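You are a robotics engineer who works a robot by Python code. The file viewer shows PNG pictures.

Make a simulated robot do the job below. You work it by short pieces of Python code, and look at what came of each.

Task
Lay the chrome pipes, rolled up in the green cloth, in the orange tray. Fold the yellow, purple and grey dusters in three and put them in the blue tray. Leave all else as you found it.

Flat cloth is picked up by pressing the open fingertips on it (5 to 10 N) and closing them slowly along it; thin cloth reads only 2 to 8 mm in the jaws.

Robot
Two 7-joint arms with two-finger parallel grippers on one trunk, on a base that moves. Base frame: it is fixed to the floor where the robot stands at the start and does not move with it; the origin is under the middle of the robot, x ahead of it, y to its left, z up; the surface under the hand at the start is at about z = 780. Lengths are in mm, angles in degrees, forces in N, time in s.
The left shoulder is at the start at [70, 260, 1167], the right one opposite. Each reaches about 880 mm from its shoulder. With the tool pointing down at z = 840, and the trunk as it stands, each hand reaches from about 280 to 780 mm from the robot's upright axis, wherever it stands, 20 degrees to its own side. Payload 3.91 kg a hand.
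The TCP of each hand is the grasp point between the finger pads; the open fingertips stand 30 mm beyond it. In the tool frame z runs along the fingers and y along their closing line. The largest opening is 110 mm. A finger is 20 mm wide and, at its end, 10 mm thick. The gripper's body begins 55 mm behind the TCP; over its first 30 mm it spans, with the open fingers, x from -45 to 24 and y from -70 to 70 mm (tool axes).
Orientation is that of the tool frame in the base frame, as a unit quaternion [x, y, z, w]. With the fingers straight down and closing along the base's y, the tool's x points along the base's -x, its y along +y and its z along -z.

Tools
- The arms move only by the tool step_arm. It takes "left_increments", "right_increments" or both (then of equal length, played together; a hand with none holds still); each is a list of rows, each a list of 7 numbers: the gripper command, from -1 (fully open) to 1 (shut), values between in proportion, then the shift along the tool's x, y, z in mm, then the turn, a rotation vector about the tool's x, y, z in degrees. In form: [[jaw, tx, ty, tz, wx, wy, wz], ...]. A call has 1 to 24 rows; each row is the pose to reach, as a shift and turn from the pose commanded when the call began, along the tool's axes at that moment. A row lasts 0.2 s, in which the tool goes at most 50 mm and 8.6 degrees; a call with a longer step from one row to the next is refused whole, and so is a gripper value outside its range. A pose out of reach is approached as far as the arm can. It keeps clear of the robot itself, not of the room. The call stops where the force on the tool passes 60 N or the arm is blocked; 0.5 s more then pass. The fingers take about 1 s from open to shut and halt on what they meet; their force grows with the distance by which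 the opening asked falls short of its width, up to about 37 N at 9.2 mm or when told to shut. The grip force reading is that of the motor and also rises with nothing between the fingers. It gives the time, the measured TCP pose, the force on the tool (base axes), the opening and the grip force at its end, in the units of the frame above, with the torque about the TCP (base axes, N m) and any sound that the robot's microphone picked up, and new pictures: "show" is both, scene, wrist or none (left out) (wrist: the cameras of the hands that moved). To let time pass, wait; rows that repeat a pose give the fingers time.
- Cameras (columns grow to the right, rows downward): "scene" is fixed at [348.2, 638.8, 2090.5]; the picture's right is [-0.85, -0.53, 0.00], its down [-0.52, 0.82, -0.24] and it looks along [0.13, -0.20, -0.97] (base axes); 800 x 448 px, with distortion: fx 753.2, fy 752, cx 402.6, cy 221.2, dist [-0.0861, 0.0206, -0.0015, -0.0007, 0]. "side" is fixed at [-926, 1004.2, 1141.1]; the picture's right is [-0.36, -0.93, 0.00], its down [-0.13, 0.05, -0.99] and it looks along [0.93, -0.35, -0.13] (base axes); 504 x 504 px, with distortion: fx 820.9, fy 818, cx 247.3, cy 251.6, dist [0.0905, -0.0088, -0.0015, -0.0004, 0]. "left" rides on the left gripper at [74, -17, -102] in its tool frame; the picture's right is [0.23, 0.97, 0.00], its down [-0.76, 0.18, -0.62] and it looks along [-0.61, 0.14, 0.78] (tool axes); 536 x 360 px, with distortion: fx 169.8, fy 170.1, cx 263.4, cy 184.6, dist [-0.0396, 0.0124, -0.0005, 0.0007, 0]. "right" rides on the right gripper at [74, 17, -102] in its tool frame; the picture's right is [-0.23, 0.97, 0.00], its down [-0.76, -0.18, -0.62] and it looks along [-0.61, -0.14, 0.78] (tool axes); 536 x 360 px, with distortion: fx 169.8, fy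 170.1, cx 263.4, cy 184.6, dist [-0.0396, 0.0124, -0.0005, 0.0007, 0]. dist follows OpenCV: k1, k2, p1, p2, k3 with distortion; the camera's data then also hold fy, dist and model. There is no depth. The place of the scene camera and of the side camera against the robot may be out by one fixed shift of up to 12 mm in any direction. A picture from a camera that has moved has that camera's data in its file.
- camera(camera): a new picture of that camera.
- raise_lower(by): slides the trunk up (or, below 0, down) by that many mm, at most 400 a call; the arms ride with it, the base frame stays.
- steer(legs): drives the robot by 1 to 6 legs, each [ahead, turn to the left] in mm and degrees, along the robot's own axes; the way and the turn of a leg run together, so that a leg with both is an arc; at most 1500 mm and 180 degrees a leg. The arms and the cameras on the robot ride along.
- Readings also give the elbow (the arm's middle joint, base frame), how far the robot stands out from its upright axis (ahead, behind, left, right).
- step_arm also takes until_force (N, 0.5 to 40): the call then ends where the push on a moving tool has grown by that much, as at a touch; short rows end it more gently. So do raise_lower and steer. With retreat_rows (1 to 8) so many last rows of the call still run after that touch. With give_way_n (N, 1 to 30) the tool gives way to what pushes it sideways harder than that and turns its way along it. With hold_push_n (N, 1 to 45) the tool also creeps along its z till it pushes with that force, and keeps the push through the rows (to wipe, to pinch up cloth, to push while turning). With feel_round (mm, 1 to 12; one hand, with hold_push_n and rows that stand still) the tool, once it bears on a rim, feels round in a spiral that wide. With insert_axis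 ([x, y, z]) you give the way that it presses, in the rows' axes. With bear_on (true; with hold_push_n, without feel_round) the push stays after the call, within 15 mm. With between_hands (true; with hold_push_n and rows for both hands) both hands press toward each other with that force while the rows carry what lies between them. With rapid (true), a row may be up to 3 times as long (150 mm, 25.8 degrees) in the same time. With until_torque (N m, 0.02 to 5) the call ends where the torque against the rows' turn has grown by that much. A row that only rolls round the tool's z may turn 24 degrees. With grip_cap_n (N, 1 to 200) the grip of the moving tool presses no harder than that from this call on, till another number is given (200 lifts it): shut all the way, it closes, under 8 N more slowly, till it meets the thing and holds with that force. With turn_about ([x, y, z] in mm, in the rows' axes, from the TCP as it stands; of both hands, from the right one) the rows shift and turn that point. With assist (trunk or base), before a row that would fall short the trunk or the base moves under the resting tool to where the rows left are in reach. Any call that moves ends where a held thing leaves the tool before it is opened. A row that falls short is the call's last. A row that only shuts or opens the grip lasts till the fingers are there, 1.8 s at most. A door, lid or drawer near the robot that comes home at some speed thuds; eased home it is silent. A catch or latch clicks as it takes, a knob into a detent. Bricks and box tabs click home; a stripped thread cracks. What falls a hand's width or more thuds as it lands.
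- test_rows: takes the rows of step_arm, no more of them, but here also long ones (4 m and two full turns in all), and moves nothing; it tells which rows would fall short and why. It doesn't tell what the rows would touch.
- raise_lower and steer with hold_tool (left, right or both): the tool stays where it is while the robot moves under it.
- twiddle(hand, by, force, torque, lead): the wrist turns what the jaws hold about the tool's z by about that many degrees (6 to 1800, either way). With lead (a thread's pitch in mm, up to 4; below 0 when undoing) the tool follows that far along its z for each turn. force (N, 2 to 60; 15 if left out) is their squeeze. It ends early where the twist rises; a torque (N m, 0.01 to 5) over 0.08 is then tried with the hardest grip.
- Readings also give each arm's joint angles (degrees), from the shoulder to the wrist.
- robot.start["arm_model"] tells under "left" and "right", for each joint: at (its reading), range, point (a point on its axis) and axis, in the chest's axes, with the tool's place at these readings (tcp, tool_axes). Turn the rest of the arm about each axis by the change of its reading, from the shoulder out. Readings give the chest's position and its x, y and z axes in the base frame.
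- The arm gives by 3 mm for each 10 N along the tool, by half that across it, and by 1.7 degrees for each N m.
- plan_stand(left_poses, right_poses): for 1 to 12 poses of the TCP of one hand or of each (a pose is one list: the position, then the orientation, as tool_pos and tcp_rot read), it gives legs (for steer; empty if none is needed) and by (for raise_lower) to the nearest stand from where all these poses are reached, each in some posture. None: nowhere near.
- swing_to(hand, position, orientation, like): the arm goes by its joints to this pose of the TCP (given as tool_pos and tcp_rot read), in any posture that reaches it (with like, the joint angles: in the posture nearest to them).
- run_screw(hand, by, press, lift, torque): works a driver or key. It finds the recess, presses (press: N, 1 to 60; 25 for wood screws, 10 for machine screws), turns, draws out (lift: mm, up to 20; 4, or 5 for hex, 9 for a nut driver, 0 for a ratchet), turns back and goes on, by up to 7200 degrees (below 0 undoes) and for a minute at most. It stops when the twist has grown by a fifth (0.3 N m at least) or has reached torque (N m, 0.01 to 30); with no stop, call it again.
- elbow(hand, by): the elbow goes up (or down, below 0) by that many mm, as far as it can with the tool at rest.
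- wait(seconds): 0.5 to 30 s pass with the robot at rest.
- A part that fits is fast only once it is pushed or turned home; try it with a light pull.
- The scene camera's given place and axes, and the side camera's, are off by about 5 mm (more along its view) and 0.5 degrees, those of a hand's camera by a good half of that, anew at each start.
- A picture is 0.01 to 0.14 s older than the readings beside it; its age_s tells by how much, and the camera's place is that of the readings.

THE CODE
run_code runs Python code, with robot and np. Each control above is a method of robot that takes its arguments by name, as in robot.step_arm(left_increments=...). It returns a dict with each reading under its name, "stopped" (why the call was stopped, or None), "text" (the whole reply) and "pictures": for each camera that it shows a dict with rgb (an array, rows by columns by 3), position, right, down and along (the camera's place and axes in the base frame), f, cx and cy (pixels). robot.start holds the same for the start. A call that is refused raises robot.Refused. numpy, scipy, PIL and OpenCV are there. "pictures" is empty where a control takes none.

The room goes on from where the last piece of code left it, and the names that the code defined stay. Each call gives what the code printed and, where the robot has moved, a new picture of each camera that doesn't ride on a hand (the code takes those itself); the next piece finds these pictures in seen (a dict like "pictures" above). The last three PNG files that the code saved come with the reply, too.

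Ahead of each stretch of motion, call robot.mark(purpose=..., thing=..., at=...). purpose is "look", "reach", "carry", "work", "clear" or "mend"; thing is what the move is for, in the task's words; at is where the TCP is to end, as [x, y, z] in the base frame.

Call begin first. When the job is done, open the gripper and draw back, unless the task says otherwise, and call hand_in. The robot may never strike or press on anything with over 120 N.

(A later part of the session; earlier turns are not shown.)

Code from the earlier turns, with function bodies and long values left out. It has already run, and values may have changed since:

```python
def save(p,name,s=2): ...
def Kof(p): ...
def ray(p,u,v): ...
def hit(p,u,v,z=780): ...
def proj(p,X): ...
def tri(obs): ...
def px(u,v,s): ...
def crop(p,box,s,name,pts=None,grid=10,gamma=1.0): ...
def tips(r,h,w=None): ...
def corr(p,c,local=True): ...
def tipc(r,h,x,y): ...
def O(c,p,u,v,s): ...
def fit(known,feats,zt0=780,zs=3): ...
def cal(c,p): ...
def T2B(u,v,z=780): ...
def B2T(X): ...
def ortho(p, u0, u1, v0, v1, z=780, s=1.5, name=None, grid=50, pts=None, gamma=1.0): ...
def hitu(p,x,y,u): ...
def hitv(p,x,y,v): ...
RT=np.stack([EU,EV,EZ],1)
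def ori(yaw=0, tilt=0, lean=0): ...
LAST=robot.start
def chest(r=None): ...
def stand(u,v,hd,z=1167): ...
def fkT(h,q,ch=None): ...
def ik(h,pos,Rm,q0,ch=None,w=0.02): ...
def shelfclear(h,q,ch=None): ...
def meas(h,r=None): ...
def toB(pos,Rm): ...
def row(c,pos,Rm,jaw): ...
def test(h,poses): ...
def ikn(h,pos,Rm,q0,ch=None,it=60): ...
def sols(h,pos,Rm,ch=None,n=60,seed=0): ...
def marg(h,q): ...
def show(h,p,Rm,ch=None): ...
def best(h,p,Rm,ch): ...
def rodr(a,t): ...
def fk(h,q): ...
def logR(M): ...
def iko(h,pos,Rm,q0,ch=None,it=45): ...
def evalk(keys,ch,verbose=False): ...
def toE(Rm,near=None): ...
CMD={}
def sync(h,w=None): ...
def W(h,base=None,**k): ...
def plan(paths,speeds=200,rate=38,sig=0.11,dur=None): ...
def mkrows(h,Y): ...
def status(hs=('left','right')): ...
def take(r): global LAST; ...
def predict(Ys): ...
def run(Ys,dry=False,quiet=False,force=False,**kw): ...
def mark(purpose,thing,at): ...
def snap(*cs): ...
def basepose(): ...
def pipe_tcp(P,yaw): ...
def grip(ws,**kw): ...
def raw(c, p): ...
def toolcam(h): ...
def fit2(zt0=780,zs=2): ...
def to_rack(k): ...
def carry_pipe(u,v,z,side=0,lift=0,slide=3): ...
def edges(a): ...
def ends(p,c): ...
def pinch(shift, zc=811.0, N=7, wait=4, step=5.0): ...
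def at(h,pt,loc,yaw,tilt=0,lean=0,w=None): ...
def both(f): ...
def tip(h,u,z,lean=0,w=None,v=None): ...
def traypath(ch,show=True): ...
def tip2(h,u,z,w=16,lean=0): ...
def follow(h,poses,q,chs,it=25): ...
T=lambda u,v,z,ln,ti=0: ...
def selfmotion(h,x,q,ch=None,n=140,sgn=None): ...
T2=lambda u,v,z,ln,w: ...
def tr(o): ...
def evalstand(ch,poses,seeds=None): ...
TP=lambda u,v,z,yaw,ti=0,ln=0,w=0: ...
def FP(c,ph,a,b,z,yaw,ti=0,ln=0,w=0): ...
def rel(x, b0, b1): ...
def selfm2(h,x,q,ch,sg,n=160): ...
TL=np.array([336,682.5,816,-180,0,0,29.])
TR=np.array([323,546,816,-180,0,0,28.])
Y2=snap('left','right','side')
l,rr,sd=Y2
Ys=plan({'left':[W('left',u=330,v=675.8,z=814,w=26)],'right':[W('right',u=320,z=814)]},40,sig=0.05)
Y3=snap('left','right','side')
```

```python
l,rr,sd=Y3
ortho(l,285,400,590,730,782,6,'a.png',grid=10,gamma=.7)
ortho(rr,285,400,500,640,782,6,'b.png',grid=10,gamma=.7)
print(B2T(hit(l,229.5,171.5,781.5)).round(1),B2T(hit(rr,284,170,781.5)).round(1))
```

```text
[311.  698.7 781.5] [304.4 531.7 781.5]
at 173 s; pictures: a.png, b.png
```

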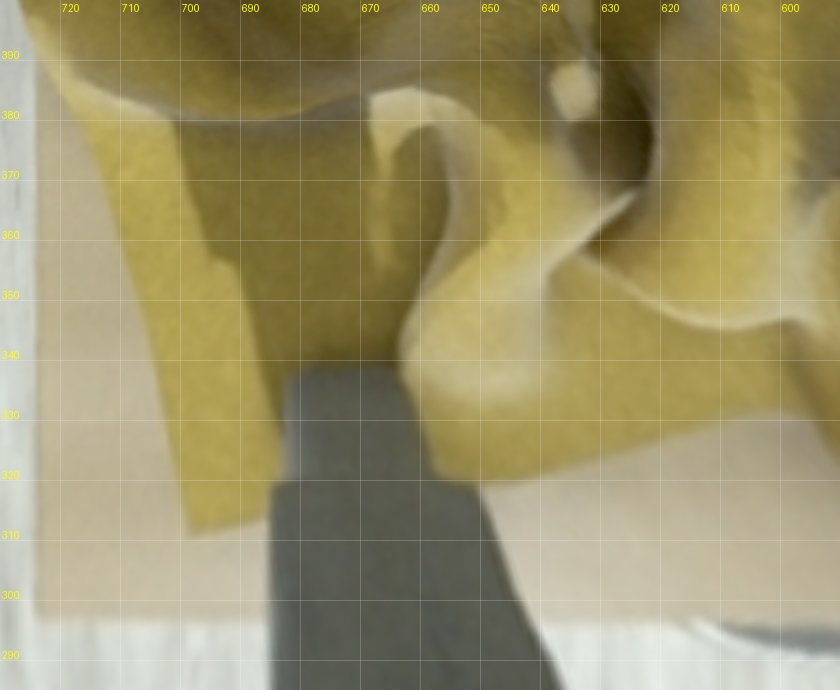

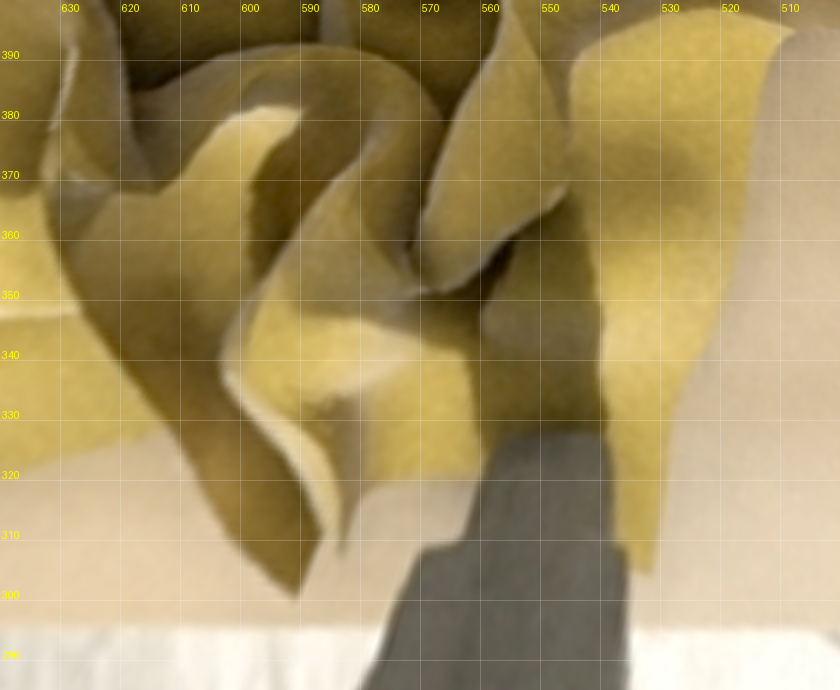

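```python
T=W('right',dv=-28,du=6)
mark('mend','yellow duster',T)
Ys=plan({'right':[T]},45,sig=0.05)
run(Ys,hold_push_n=6)
Y4=snap('left','right','side');l,rr,sd=Y4
ortho(l,285,400,590,730,782,6,'a.png',grid=10,gamma=.7)
ortho(rr,285,400,480,620,782,6,'b.png',grid=10,gamma=.7)
crop(sd,(70,310,280,410),6,'c.png',gamma=.8)
```

```text
right at [324.8 518.3 812.1] [-180.    -0.2   -0.6] w 0.0 gf 29.1 F [-0.6  1.7  7.1] q [84, -7, -120, 93, -62, -8, 57] shelf (144, 'upper')
at 174 s; pictures: scene, side, a.png, b.png, c.png
```

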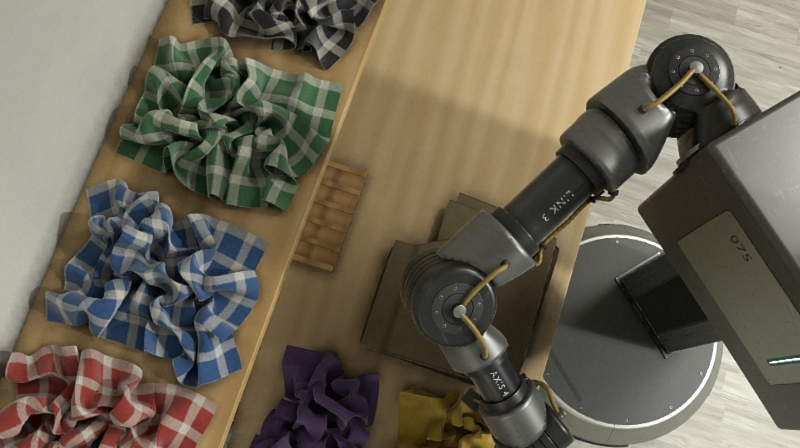

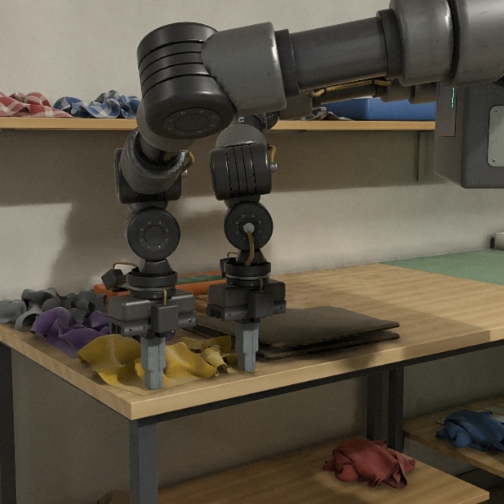

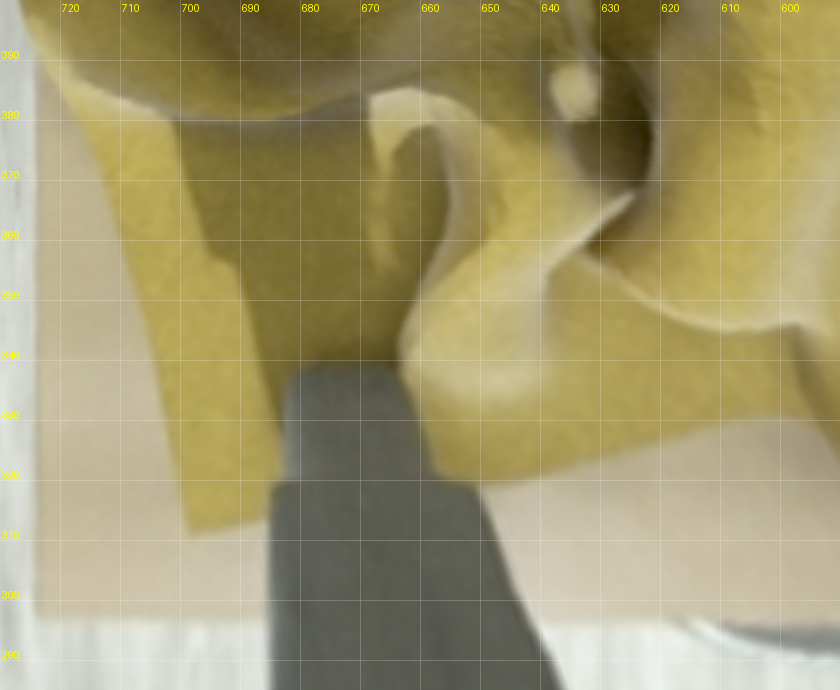

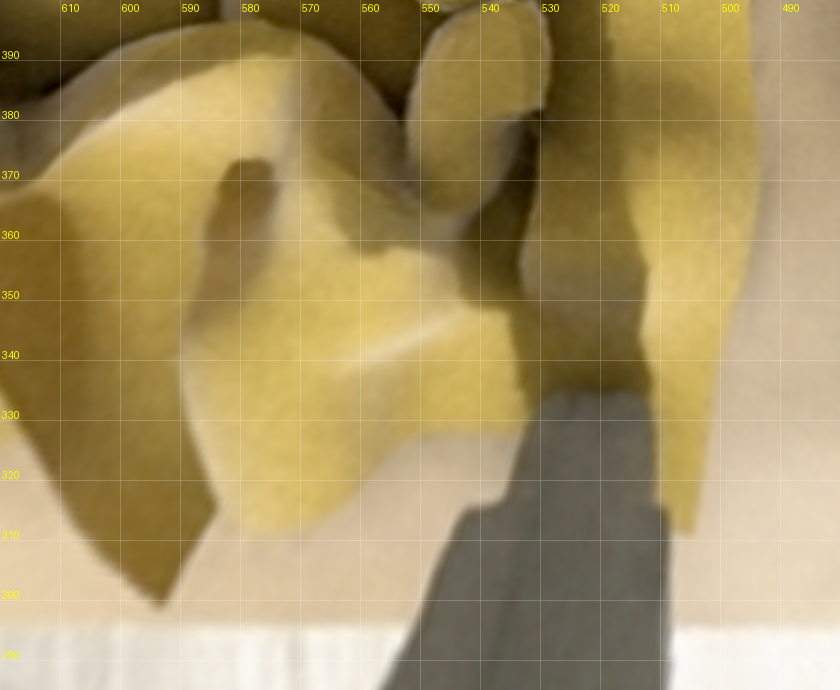

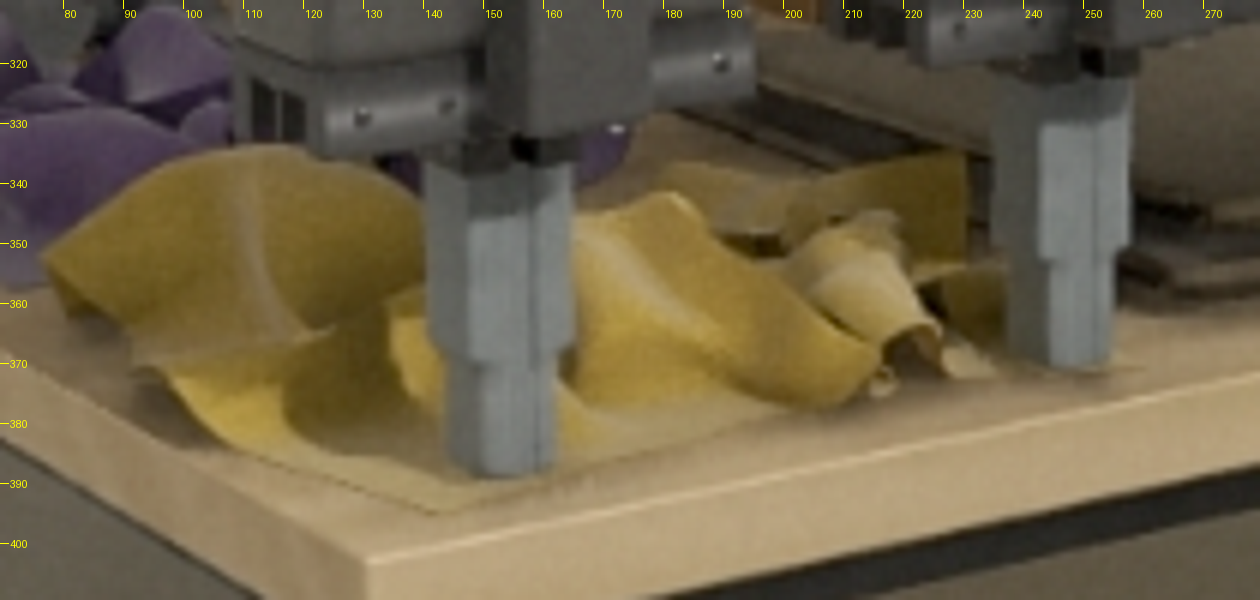

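```python
TL=np.array([327,667,815,-170,0,0,46.]);TR=np.array([330,533.5,815,-198,0,0,44.])
Ys=plan({'left':[W('left',z=828,tilt=0,lean=0,w=6),W('left',TL,z=832),TL],'right':[W('right',z=828,tilt=0,lean=0,w=6),W('right',TR,z=832),TR]},[60,80,45],dur=[0,.7,0],sig=.07)
mark('mend','yellow duster',TL)
run(Ys)
Y5=snap('left','right','side');l,rr,sd=Y5
crop(l,(170,70,370,210),6,'a.png',gamma=.8);crop(rr,(160,70,360,210),6,'b.png',gamma=.8);crop(sd,(70,310,280,410),6,'c.png',gamma=.8)
```

```text
left at [326.7 668.8 814.7] [-169.9    0.3   -0.1] w 45.8 gf 0.2 F [0.1 0.1 0.1] q [82, 11, -113, 82, -65, -4, -57] shelf (318, 'fore')
right at [330.7 532.8 812.4] [-197.7    0.1    0.3] w 43.9 gf 0.0 F [-0.3 -0.2  0.3] q [82, -6, -116, 88, -65, -7, 70] shelf (144, 'upper')
at 176 s; pictures: scene, side, a.png, b.png, c.png
```

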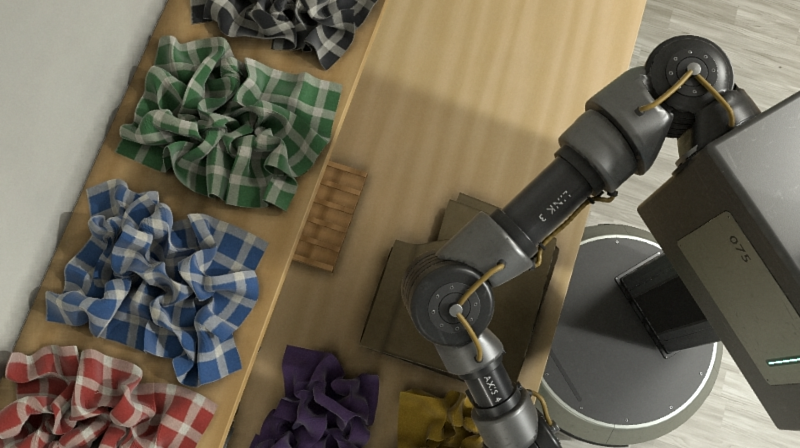

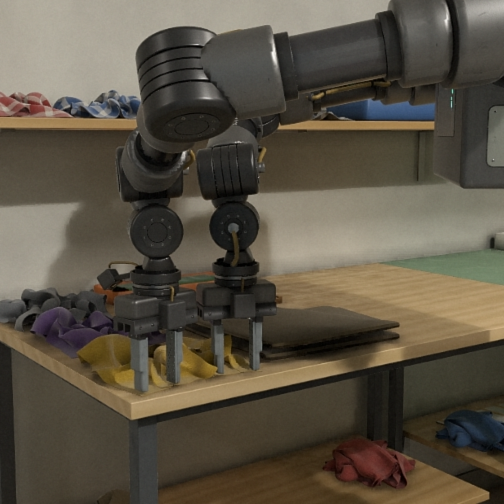

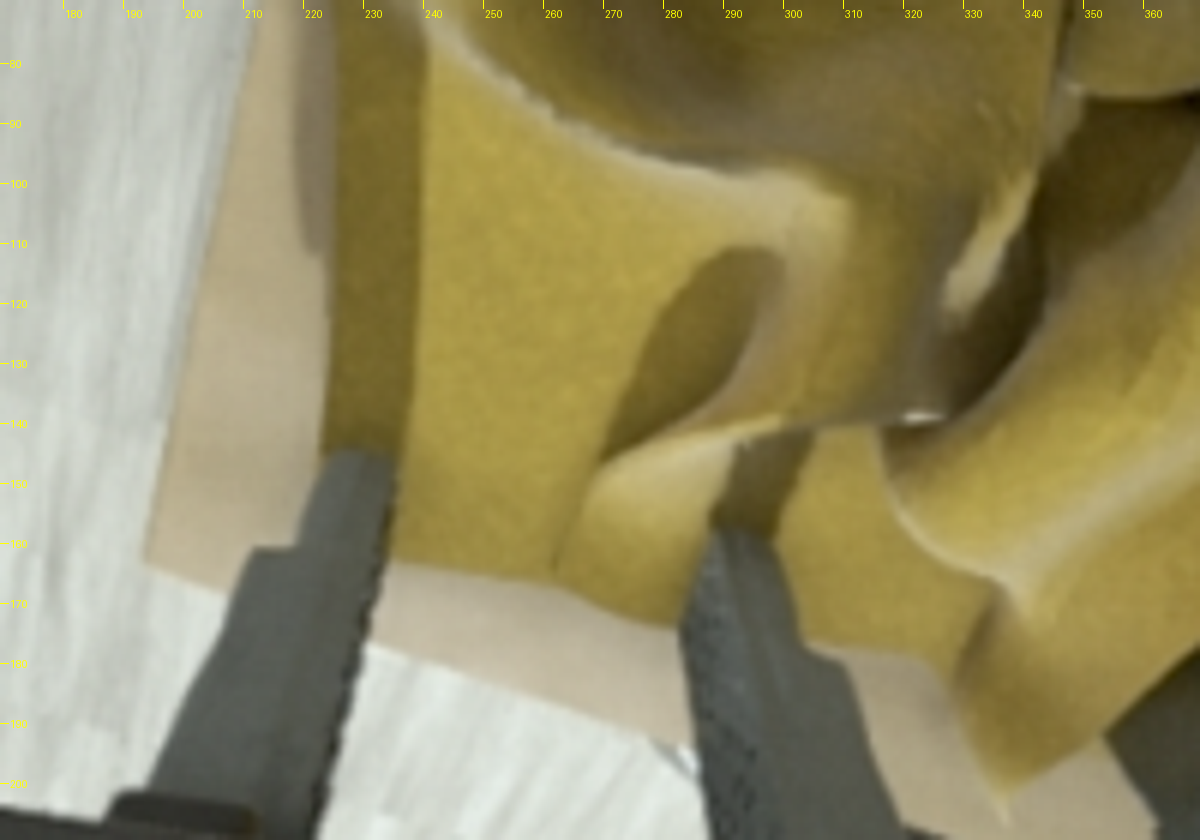

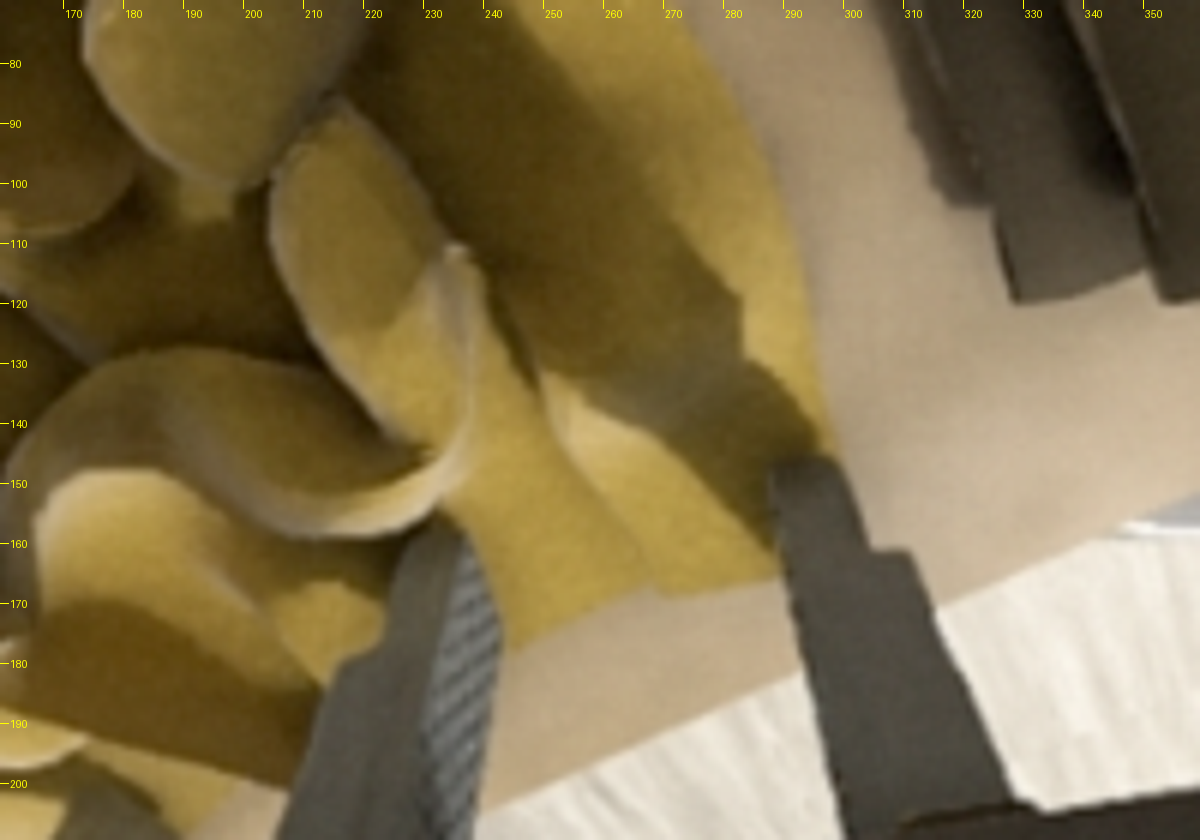

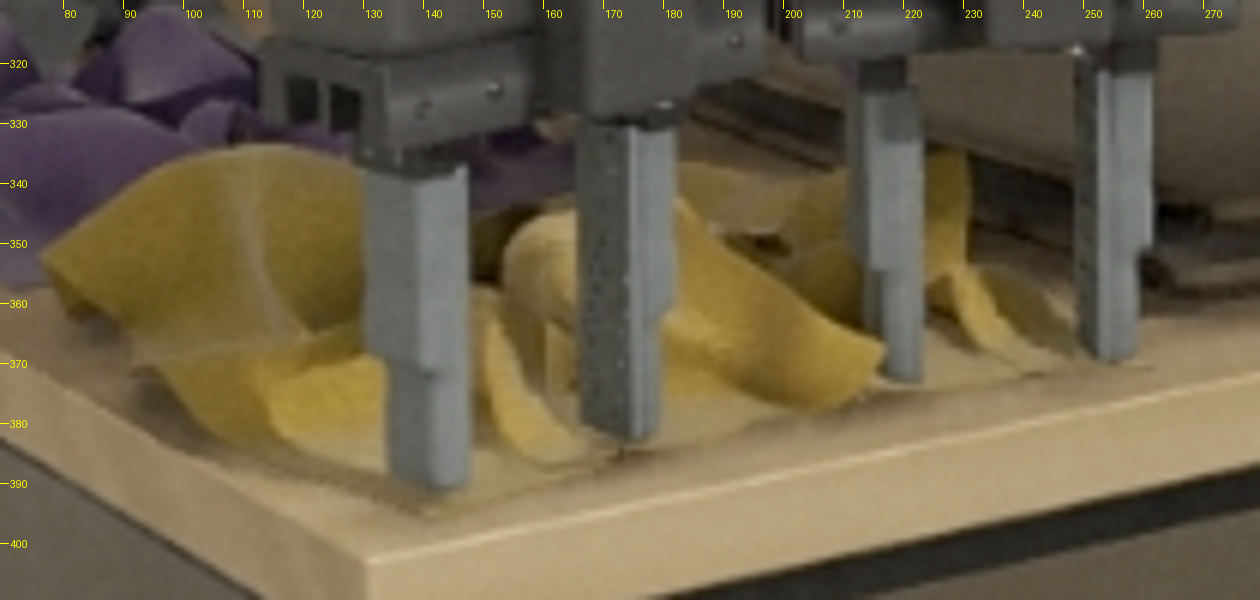

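```python
sync('left');sync('right')
for h in CMD: CMD[h][4:6]=CMD[h][4:6]
mark('reach','yellow duster',TL)
pinch({'left':(0,0),'right':(0,0)},wait=3,step=5,N=8)
Y6=snap('left','right','side');l,rr,sd=Y6
crop(l,(170,70,370,210),6,'a.png',gamma=.8);crop(rr,(160,70,360,210),6,'b.png',gamma=.8);crop(sd,(70,310,280,410),6,'c.png',gamma=.8)
```

```text
left at [327.5 669.  813.7] [-169.7   -0.2    0. ] w 7.5 gf 13.2 F [1.  1.3 8.4] q [82, 11, -113, 81, -64, -4, -57] shelf (319, 'fore')
right at [330.3 533.7 816.9] [-197.8   -0.     0.3] w 3.9 gf 29.3 F [0.4 1.6 7.1] q [82, -6, -116, 88, -65, -7, 70] shelf (144, 'upper')
at 187 s; pictures: scene, side, a.png, b.png, c.png
```

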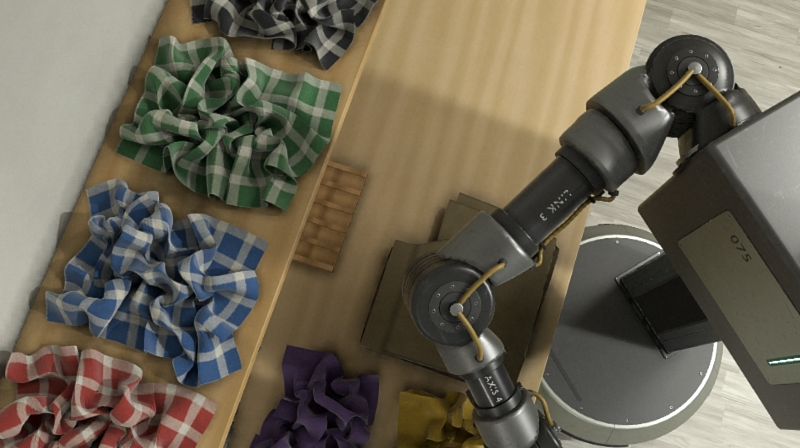

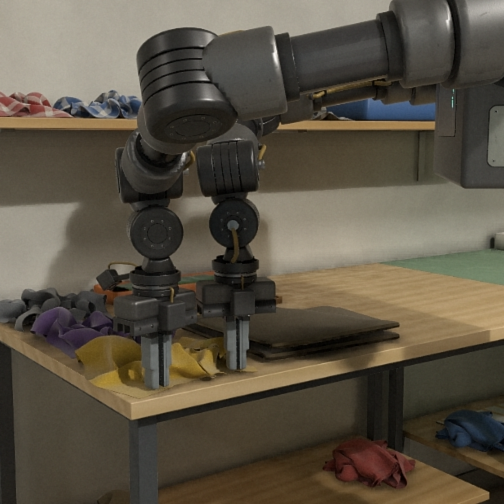

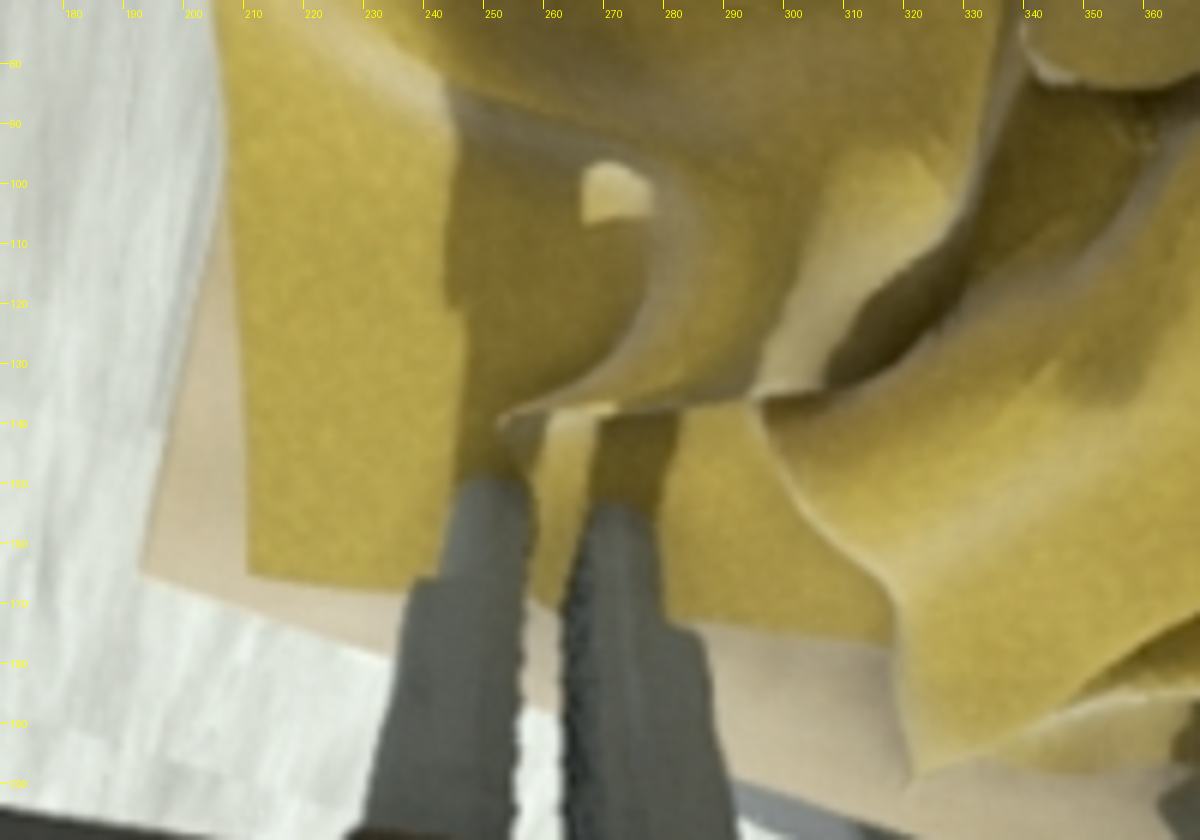

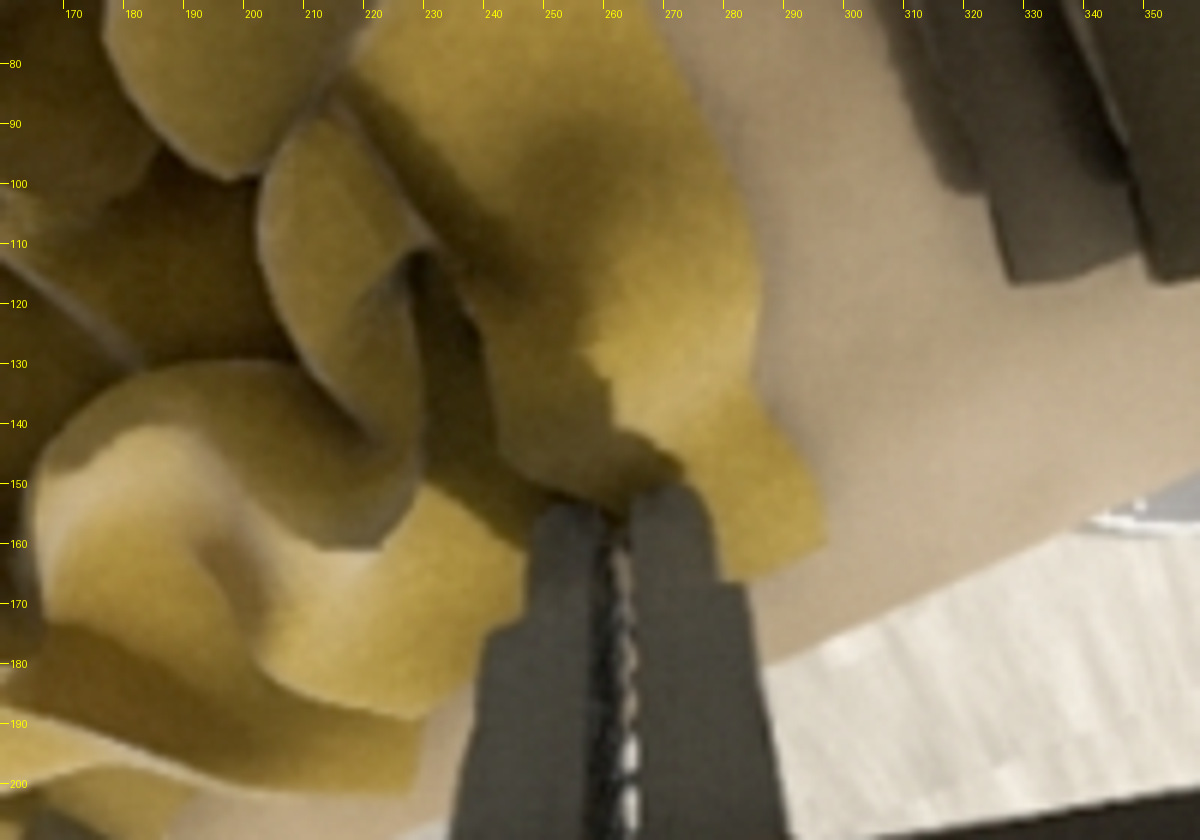

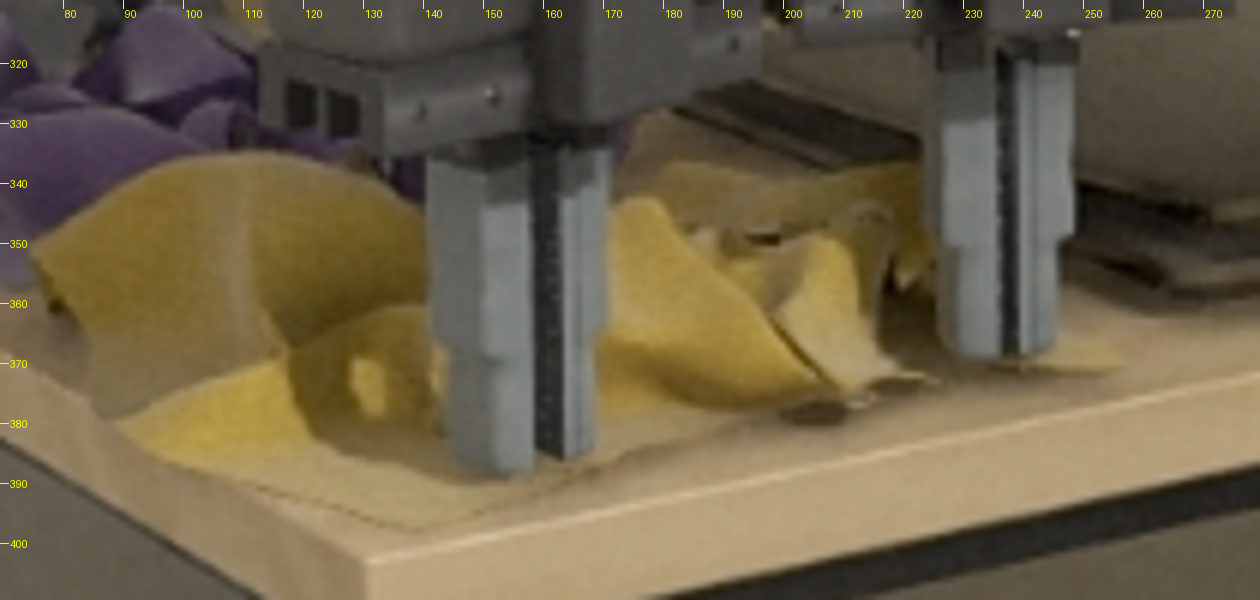

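```python
print(LAST['text'][-900:])
r=robot.camera(camera='left');print(r.keys());print(r['text'][:600])
Y6=snap('left','right','side');l,rr,sd=Y6
crop(l,(225,120,305,200),12,'a.png',gamma=.7);crop(rr,(225,120,305,200),12,'b.png',gamma=.7);crop(sd,(130,340,270,400),9,'c.png',gamma=.7)
```

```text
ist_torque: [-0.06, -0.07, 0.01]
left_grip_width: 7.5
left_grip_force: 13.2
left_joint angles: [81.7, 11.2, -112.8, 81.2, -64.5, -4.4, -56.8]
left_elbow: [-54.0, 744.0, 1182.0]
right_tool_pos: [192.3, 597.5, 816.9]
right_tcp_rot: [0.999, -0.034, 0.0, 0.003]
right_contact_force: [0.0, 1.6, 7.1]
right_mean force: [0.17, 0.92, 8.62]
right_wrist_torque: [-0.03, -0.08, 0.01]
right_grip_width: 3.9
right_grip_force: 29.3
right_joint angles: [82.1, -6.4, -115.5, 88.1, -65.3, -6.7, 70.3]
right_elbow: [382.0, 506.0, 1184.0]
left joints allow a turn about the tool's z of: [130.0, -240.0]
right joints allow a turn about the tool's z of: [110.0, -260.0]
trunk travel left (down, up): [-758.0, 182.0]
robot x, y, heading: [4.9, 213.9, 61.6]
stands out: [620.0, 280.0, 380.0, 320.0]
chest position: [6.6, 210.3, 1248.3]
chest axes: [[0.4735, 0.8808, 0.0008], [-0.8808, 0.4735, 0.0], [-0.0004, -0.0007, 1.0]]
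dict_keys(['stopped', 'text', 'taken', 'pictures'])
taken
at 187 s; pictures: a.png, b.png, c.png
```

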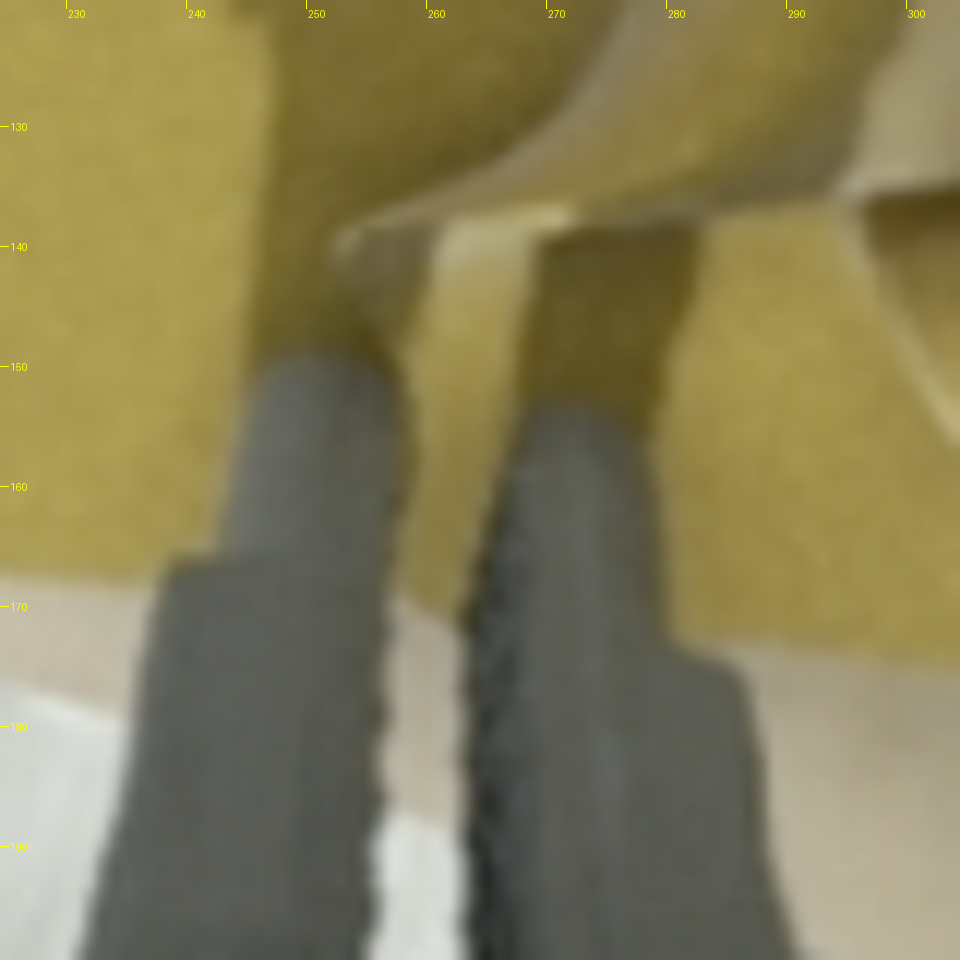

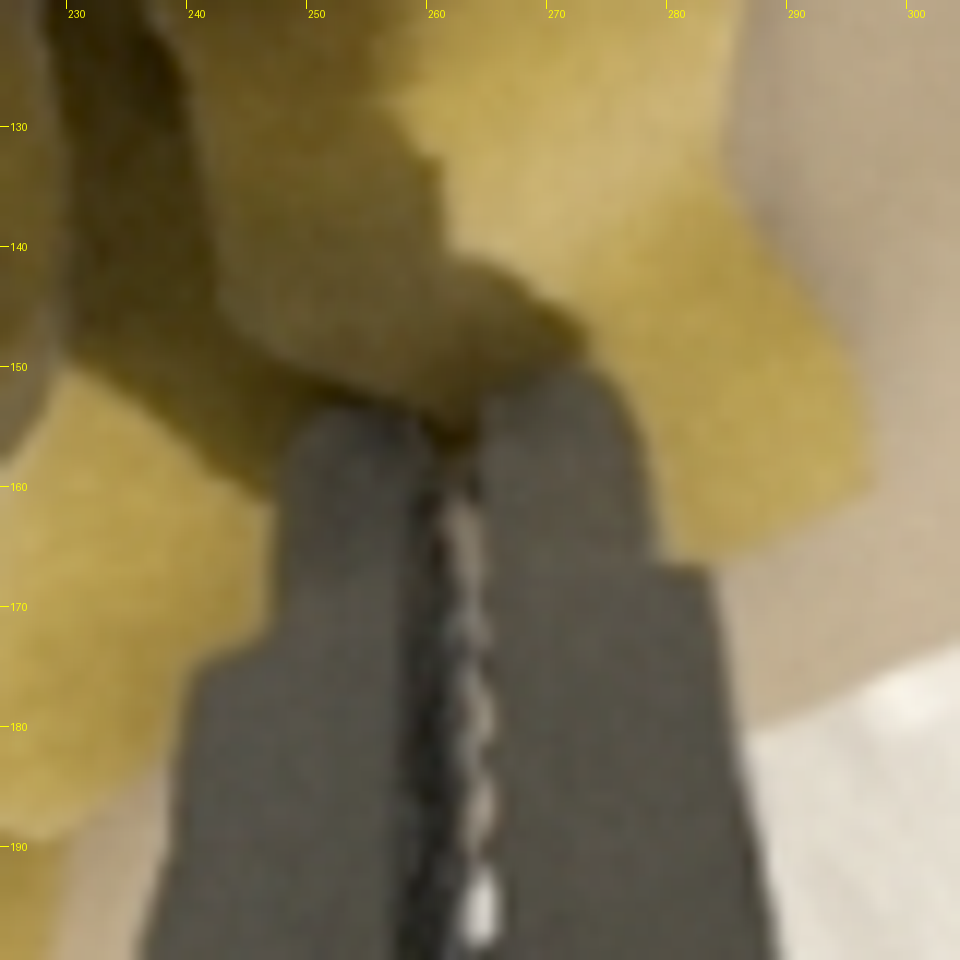

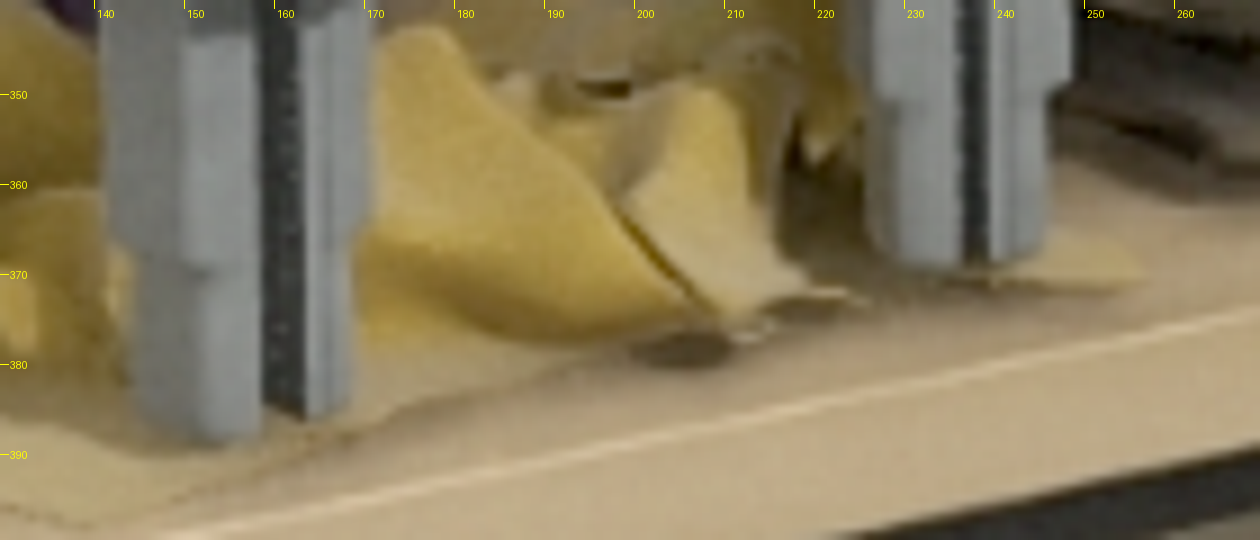

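```python
print(LAST['text'][:1200]);print({k:v for k,v in LAST.items() if k not in('text','pictures')}.keys())
print(CMD)
for k in ('model',): pass
print([ (k,v) for k,v in robot.start.items() if k not in ('pictures','arm_model','text')])
```

```text
t: 186.8
left_tool_pos: [157.0, 728.1, 813.7]
left_tcp_rot: [0.978, 0.21, 0.002, 0.0]
left_contact_force: [0.7, 1.5, 8.4]
left_mean force: [0.34, 0.96, 8.39]
left_wrist_torque: [-0.06, -0.07, 0.01]
left_grip_width: 7.5
left_grip_force: 13.2
left_joint angles: [81.7, 11.2, -112.8, 81.2, -64.5, -4.4, -56.8]
left_elbow: [-54.0, 744.0, 1182.0]
right_tool_pos: [192.3, 597.5, 816.9]
right_tcp_rot: [0.999, -0.034, 0.0, 0.003]
right_contact_force: [0.0, 1.6, 7.1]
right_mean force: [0.17, 0.92, 8.62]
right_wrist_torque: [-0.03, -0.08, 0.01]
right_grip_width: 3.9
right_grip_force: 29.3
right_joint angles: [82.1, -6.4, -115.5, 88.1, -65.3, -6.7, 70.3]
right_elbow: [382.0, 506.0, 1184.0]
left joints allow a turn about the tool's z of: [130.0, -240.0]
right joints allow a turn about the tool's z of: [110.0, -260.0]
trunk travel left (down, up): [-758.0, 182.0]
robot x, y, heading: [4.9, 213.9, 61.6]
stands out: [620.0, 280.0, 380.0, 320.0]
chest position: [6.6, 210.3, 1248.3]
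chest axes: [[0.4735, 0.8808, 0.0008], [-0.8808, 0.4735, 0.0], [-0.0004, -0.0007, 1.0]]
dict_keys(['stopped', 't', 'left_tool_pos', 'left_tcp_rot', 'left_contact_force', 'left_mean force', 'left_wrist_torque', 'left_grip_width', 'left_grip_force', 'left_joint angles', 'left_elbow', 'right_tool_pos', 'right_tcp_rot', 'right_contact_force', 'right_mean force', 'right_wrist_torque', 'right_grip_width', 'right_grip_force', 'right_joint angles', 'right_elbow', "left joints allow a turn about the tool's z of", "right joints allow a turn about the tool's z of", 'trunk travel left (down, up)', 'robot x, y, heading', 'stands out', 'chest position', 'chest axes'])
{'left': array([ 327.5,  669. ,  811.2, -169.7,   -0.2,    0. ,    0. ]), 'right': array([ 330.3,  533.7,  814.8, -197.8,   -0. ,    0.3,    0. ])}
[('stopped', None), ('t', 0.0), ('left_tool_pos', [319.0, 491.2, 961.8]), ('left_tcp_rot', [0.0, 1.0, -0.001, 0.0]), ('left_contact_force', [0.0, 0.0, 0.0]), ('left_wrist_torque', [0.0, 0.0, 0.0]), ('left_grip_width', 110.0), ('left_grip_force', 0.0), ('left_joint angles', [-11.7, 123.4, -8.1, 132.5, -52.5, 10.6, 137.2]), ('left_elbow', [142.0, 578.0, 1361.0]), ('right_tool_pos', [453.0, 55.5, 1003.1]), ('right_tcp_rot', [-0.001, 1.0, 0.0, -0.001]), ('right_contact_force', [0.0, 0.0, 0.0]), ('right_wrist_torque', [0.0, 0.0, 0.0]), ('right_grip_width', 110.0), ('right_grip_force', 0.0), ('right_joint angles', [132.5, -14.7, -128.5, 97.5, -34.9, 34.8, -154.8]), ('right_elbow', [349.0, -141.0, 1396.0]), ('trunk travel left (down, up)', [-677.0, 263.0]), ('robot x, y, heading', [-0.1, 1.5, -0.2]), ('stands out', [510.0, 280.0, 660.0, 330.0]), ('chest position', [0.2, 0.3, 1166.8]), ('chest axes', [[1.0, 0.0, -0.0001], [0.0, 1.0, -0.0003], [0.0001, 0.0003, 1.0]])]
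at 187 s; pictures: none, as the robot has not moved
```

```python
r=robot.wait(seconds=0.6);take(r);status()
Y6=snap('left','right','side');l,rr,sd=Y6
crop(l,(225,120,305,200),10,'a.png',gamma=.7);crop(rr,(225,120,305,200),10,'b.png',gamma=.7);crop(sd,(130,340,270,400),9,'c.png',gamma=.7)
```

```text
left at [327.5 669.1 813.7] [-169.7   -0.2    0. ] w 7.5 gf 13.6 F [1.1 1.3 8.3] q [82, 11, -113, 81, -64, -4, -57] shelf (319, 'fore')
right at [330.4 533.7 816.9] [-197.8   -0.     0.3] w 3.9 gf 29.9 F [0.4 1.7 7.3] q [82, -6, -116, 88, -65, -7, 70] shelf (144, 'upper')
at 187 s; pictures: scene, side, a.png, b.png, c.png
```

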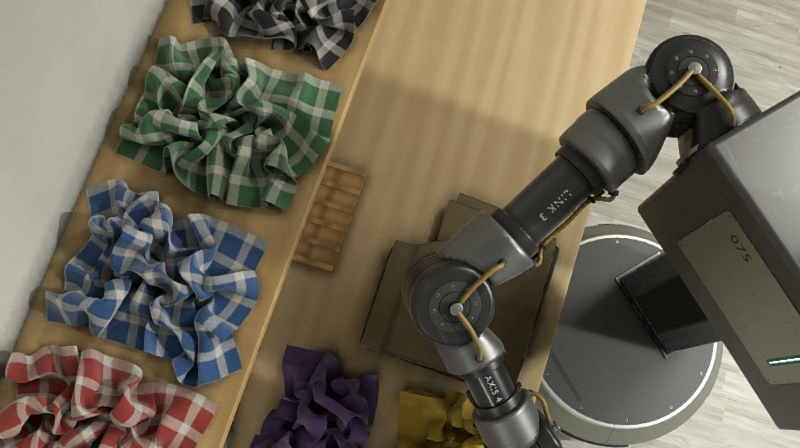

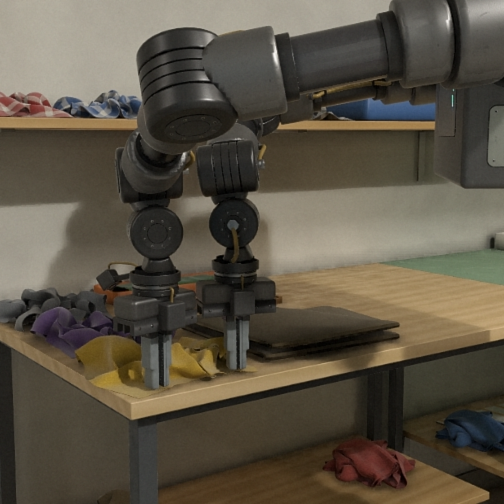

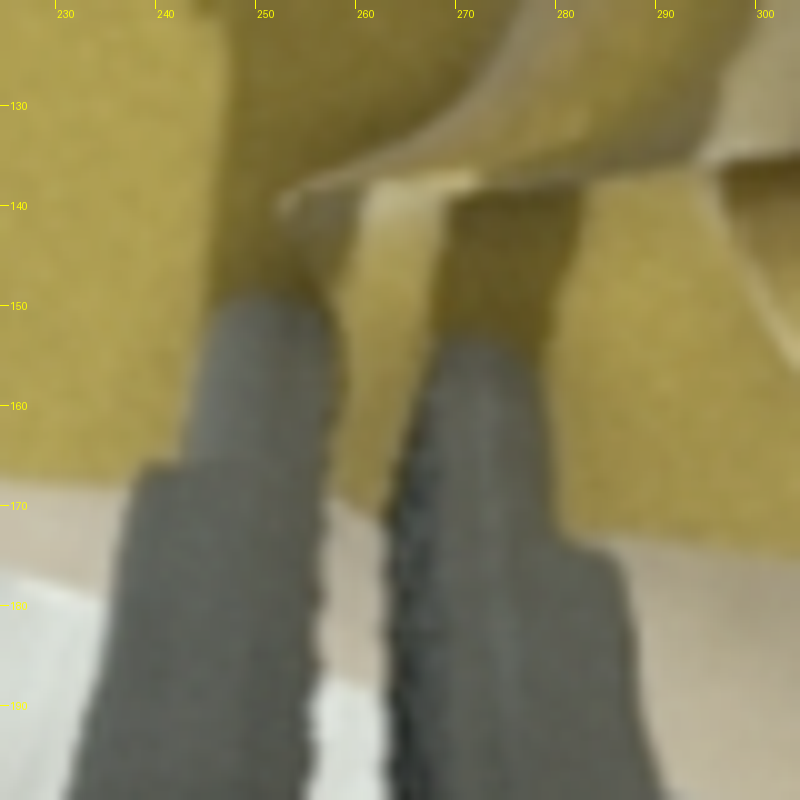

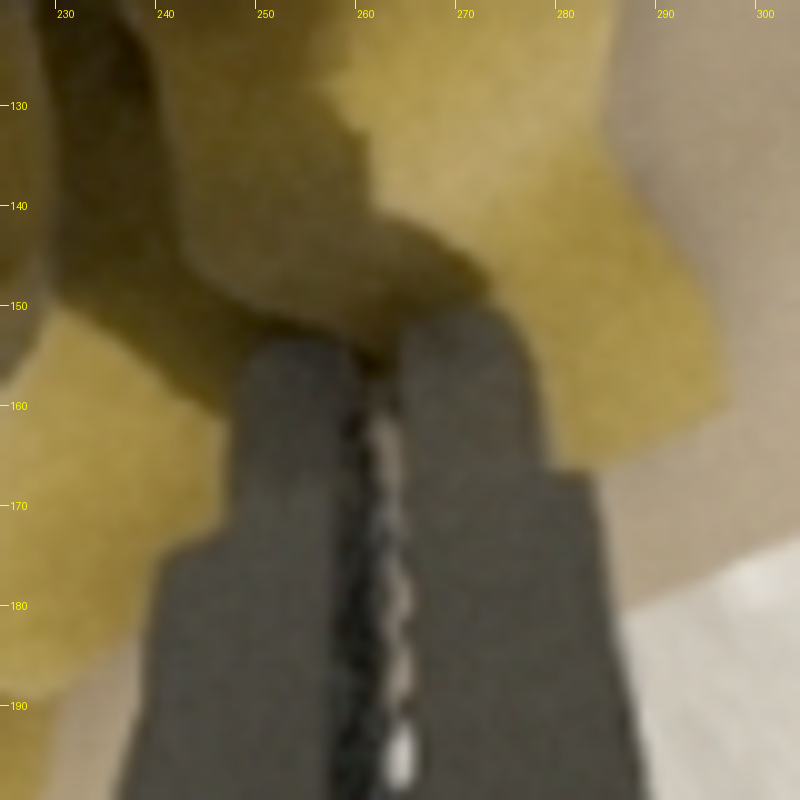

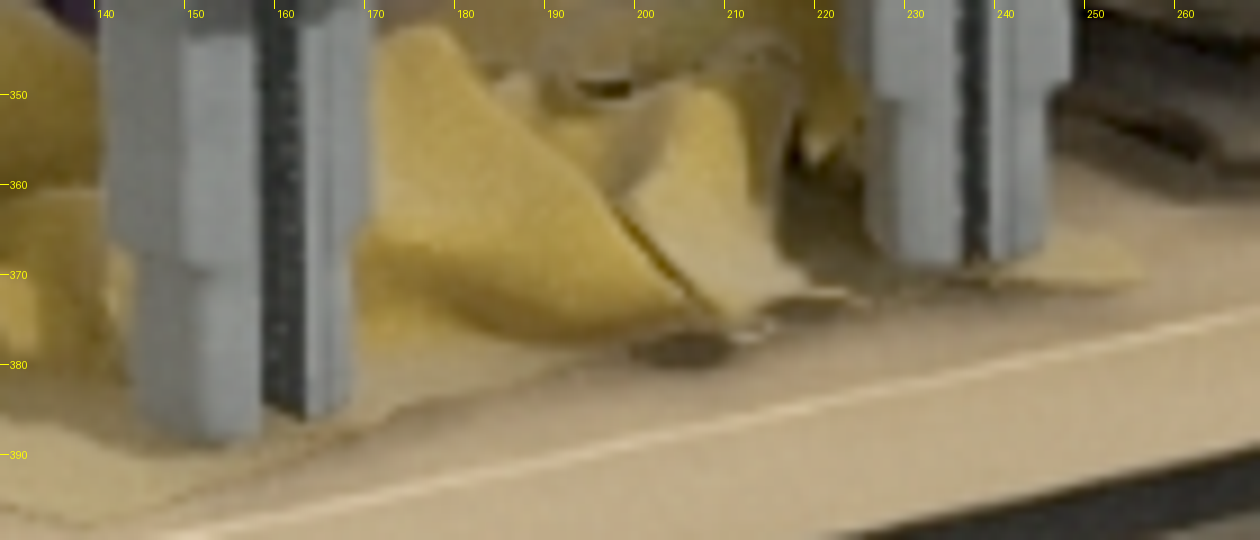

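```python
Ys=plan({'left':[W('left',z=845,du=8,yaw=-173)],'right':[W('right',z=845,du=8,yaw=-193)]},60,sig=.07)
mark('carry','yellow duster',Ys['left'][-1])
run(Ys)
Y7=snap('left','right','side');l,rr,sd=Y7
crop(l,(170,70,370,210),5,'a.png',gamma=.8);crop(rr,(160,70,360,210),5,'b.png',gamma=.8);crop(sd,(70,310,280,410),6,'c.png',gamma=.8)
```

```text
left at [335.1 668.5 843.1] [-173.3    0.3   -0.1] w 1.6 gf 37.0 F [0. 0. 0.] q [85, 11, -112, 83, -67, -2, -58] shelf (307, 'fore')
right at [338.7 532.6 843.4] [-193.5    0.     0.3] w 1.8 gf 22.5 F [-0.2 -0.1 -0.2] q [85, -5, -114, 92, -67, -5, 68] shelf (133, 'upper')
at 189 s; pictures: scene, side, a.png, b.png, c.png
```

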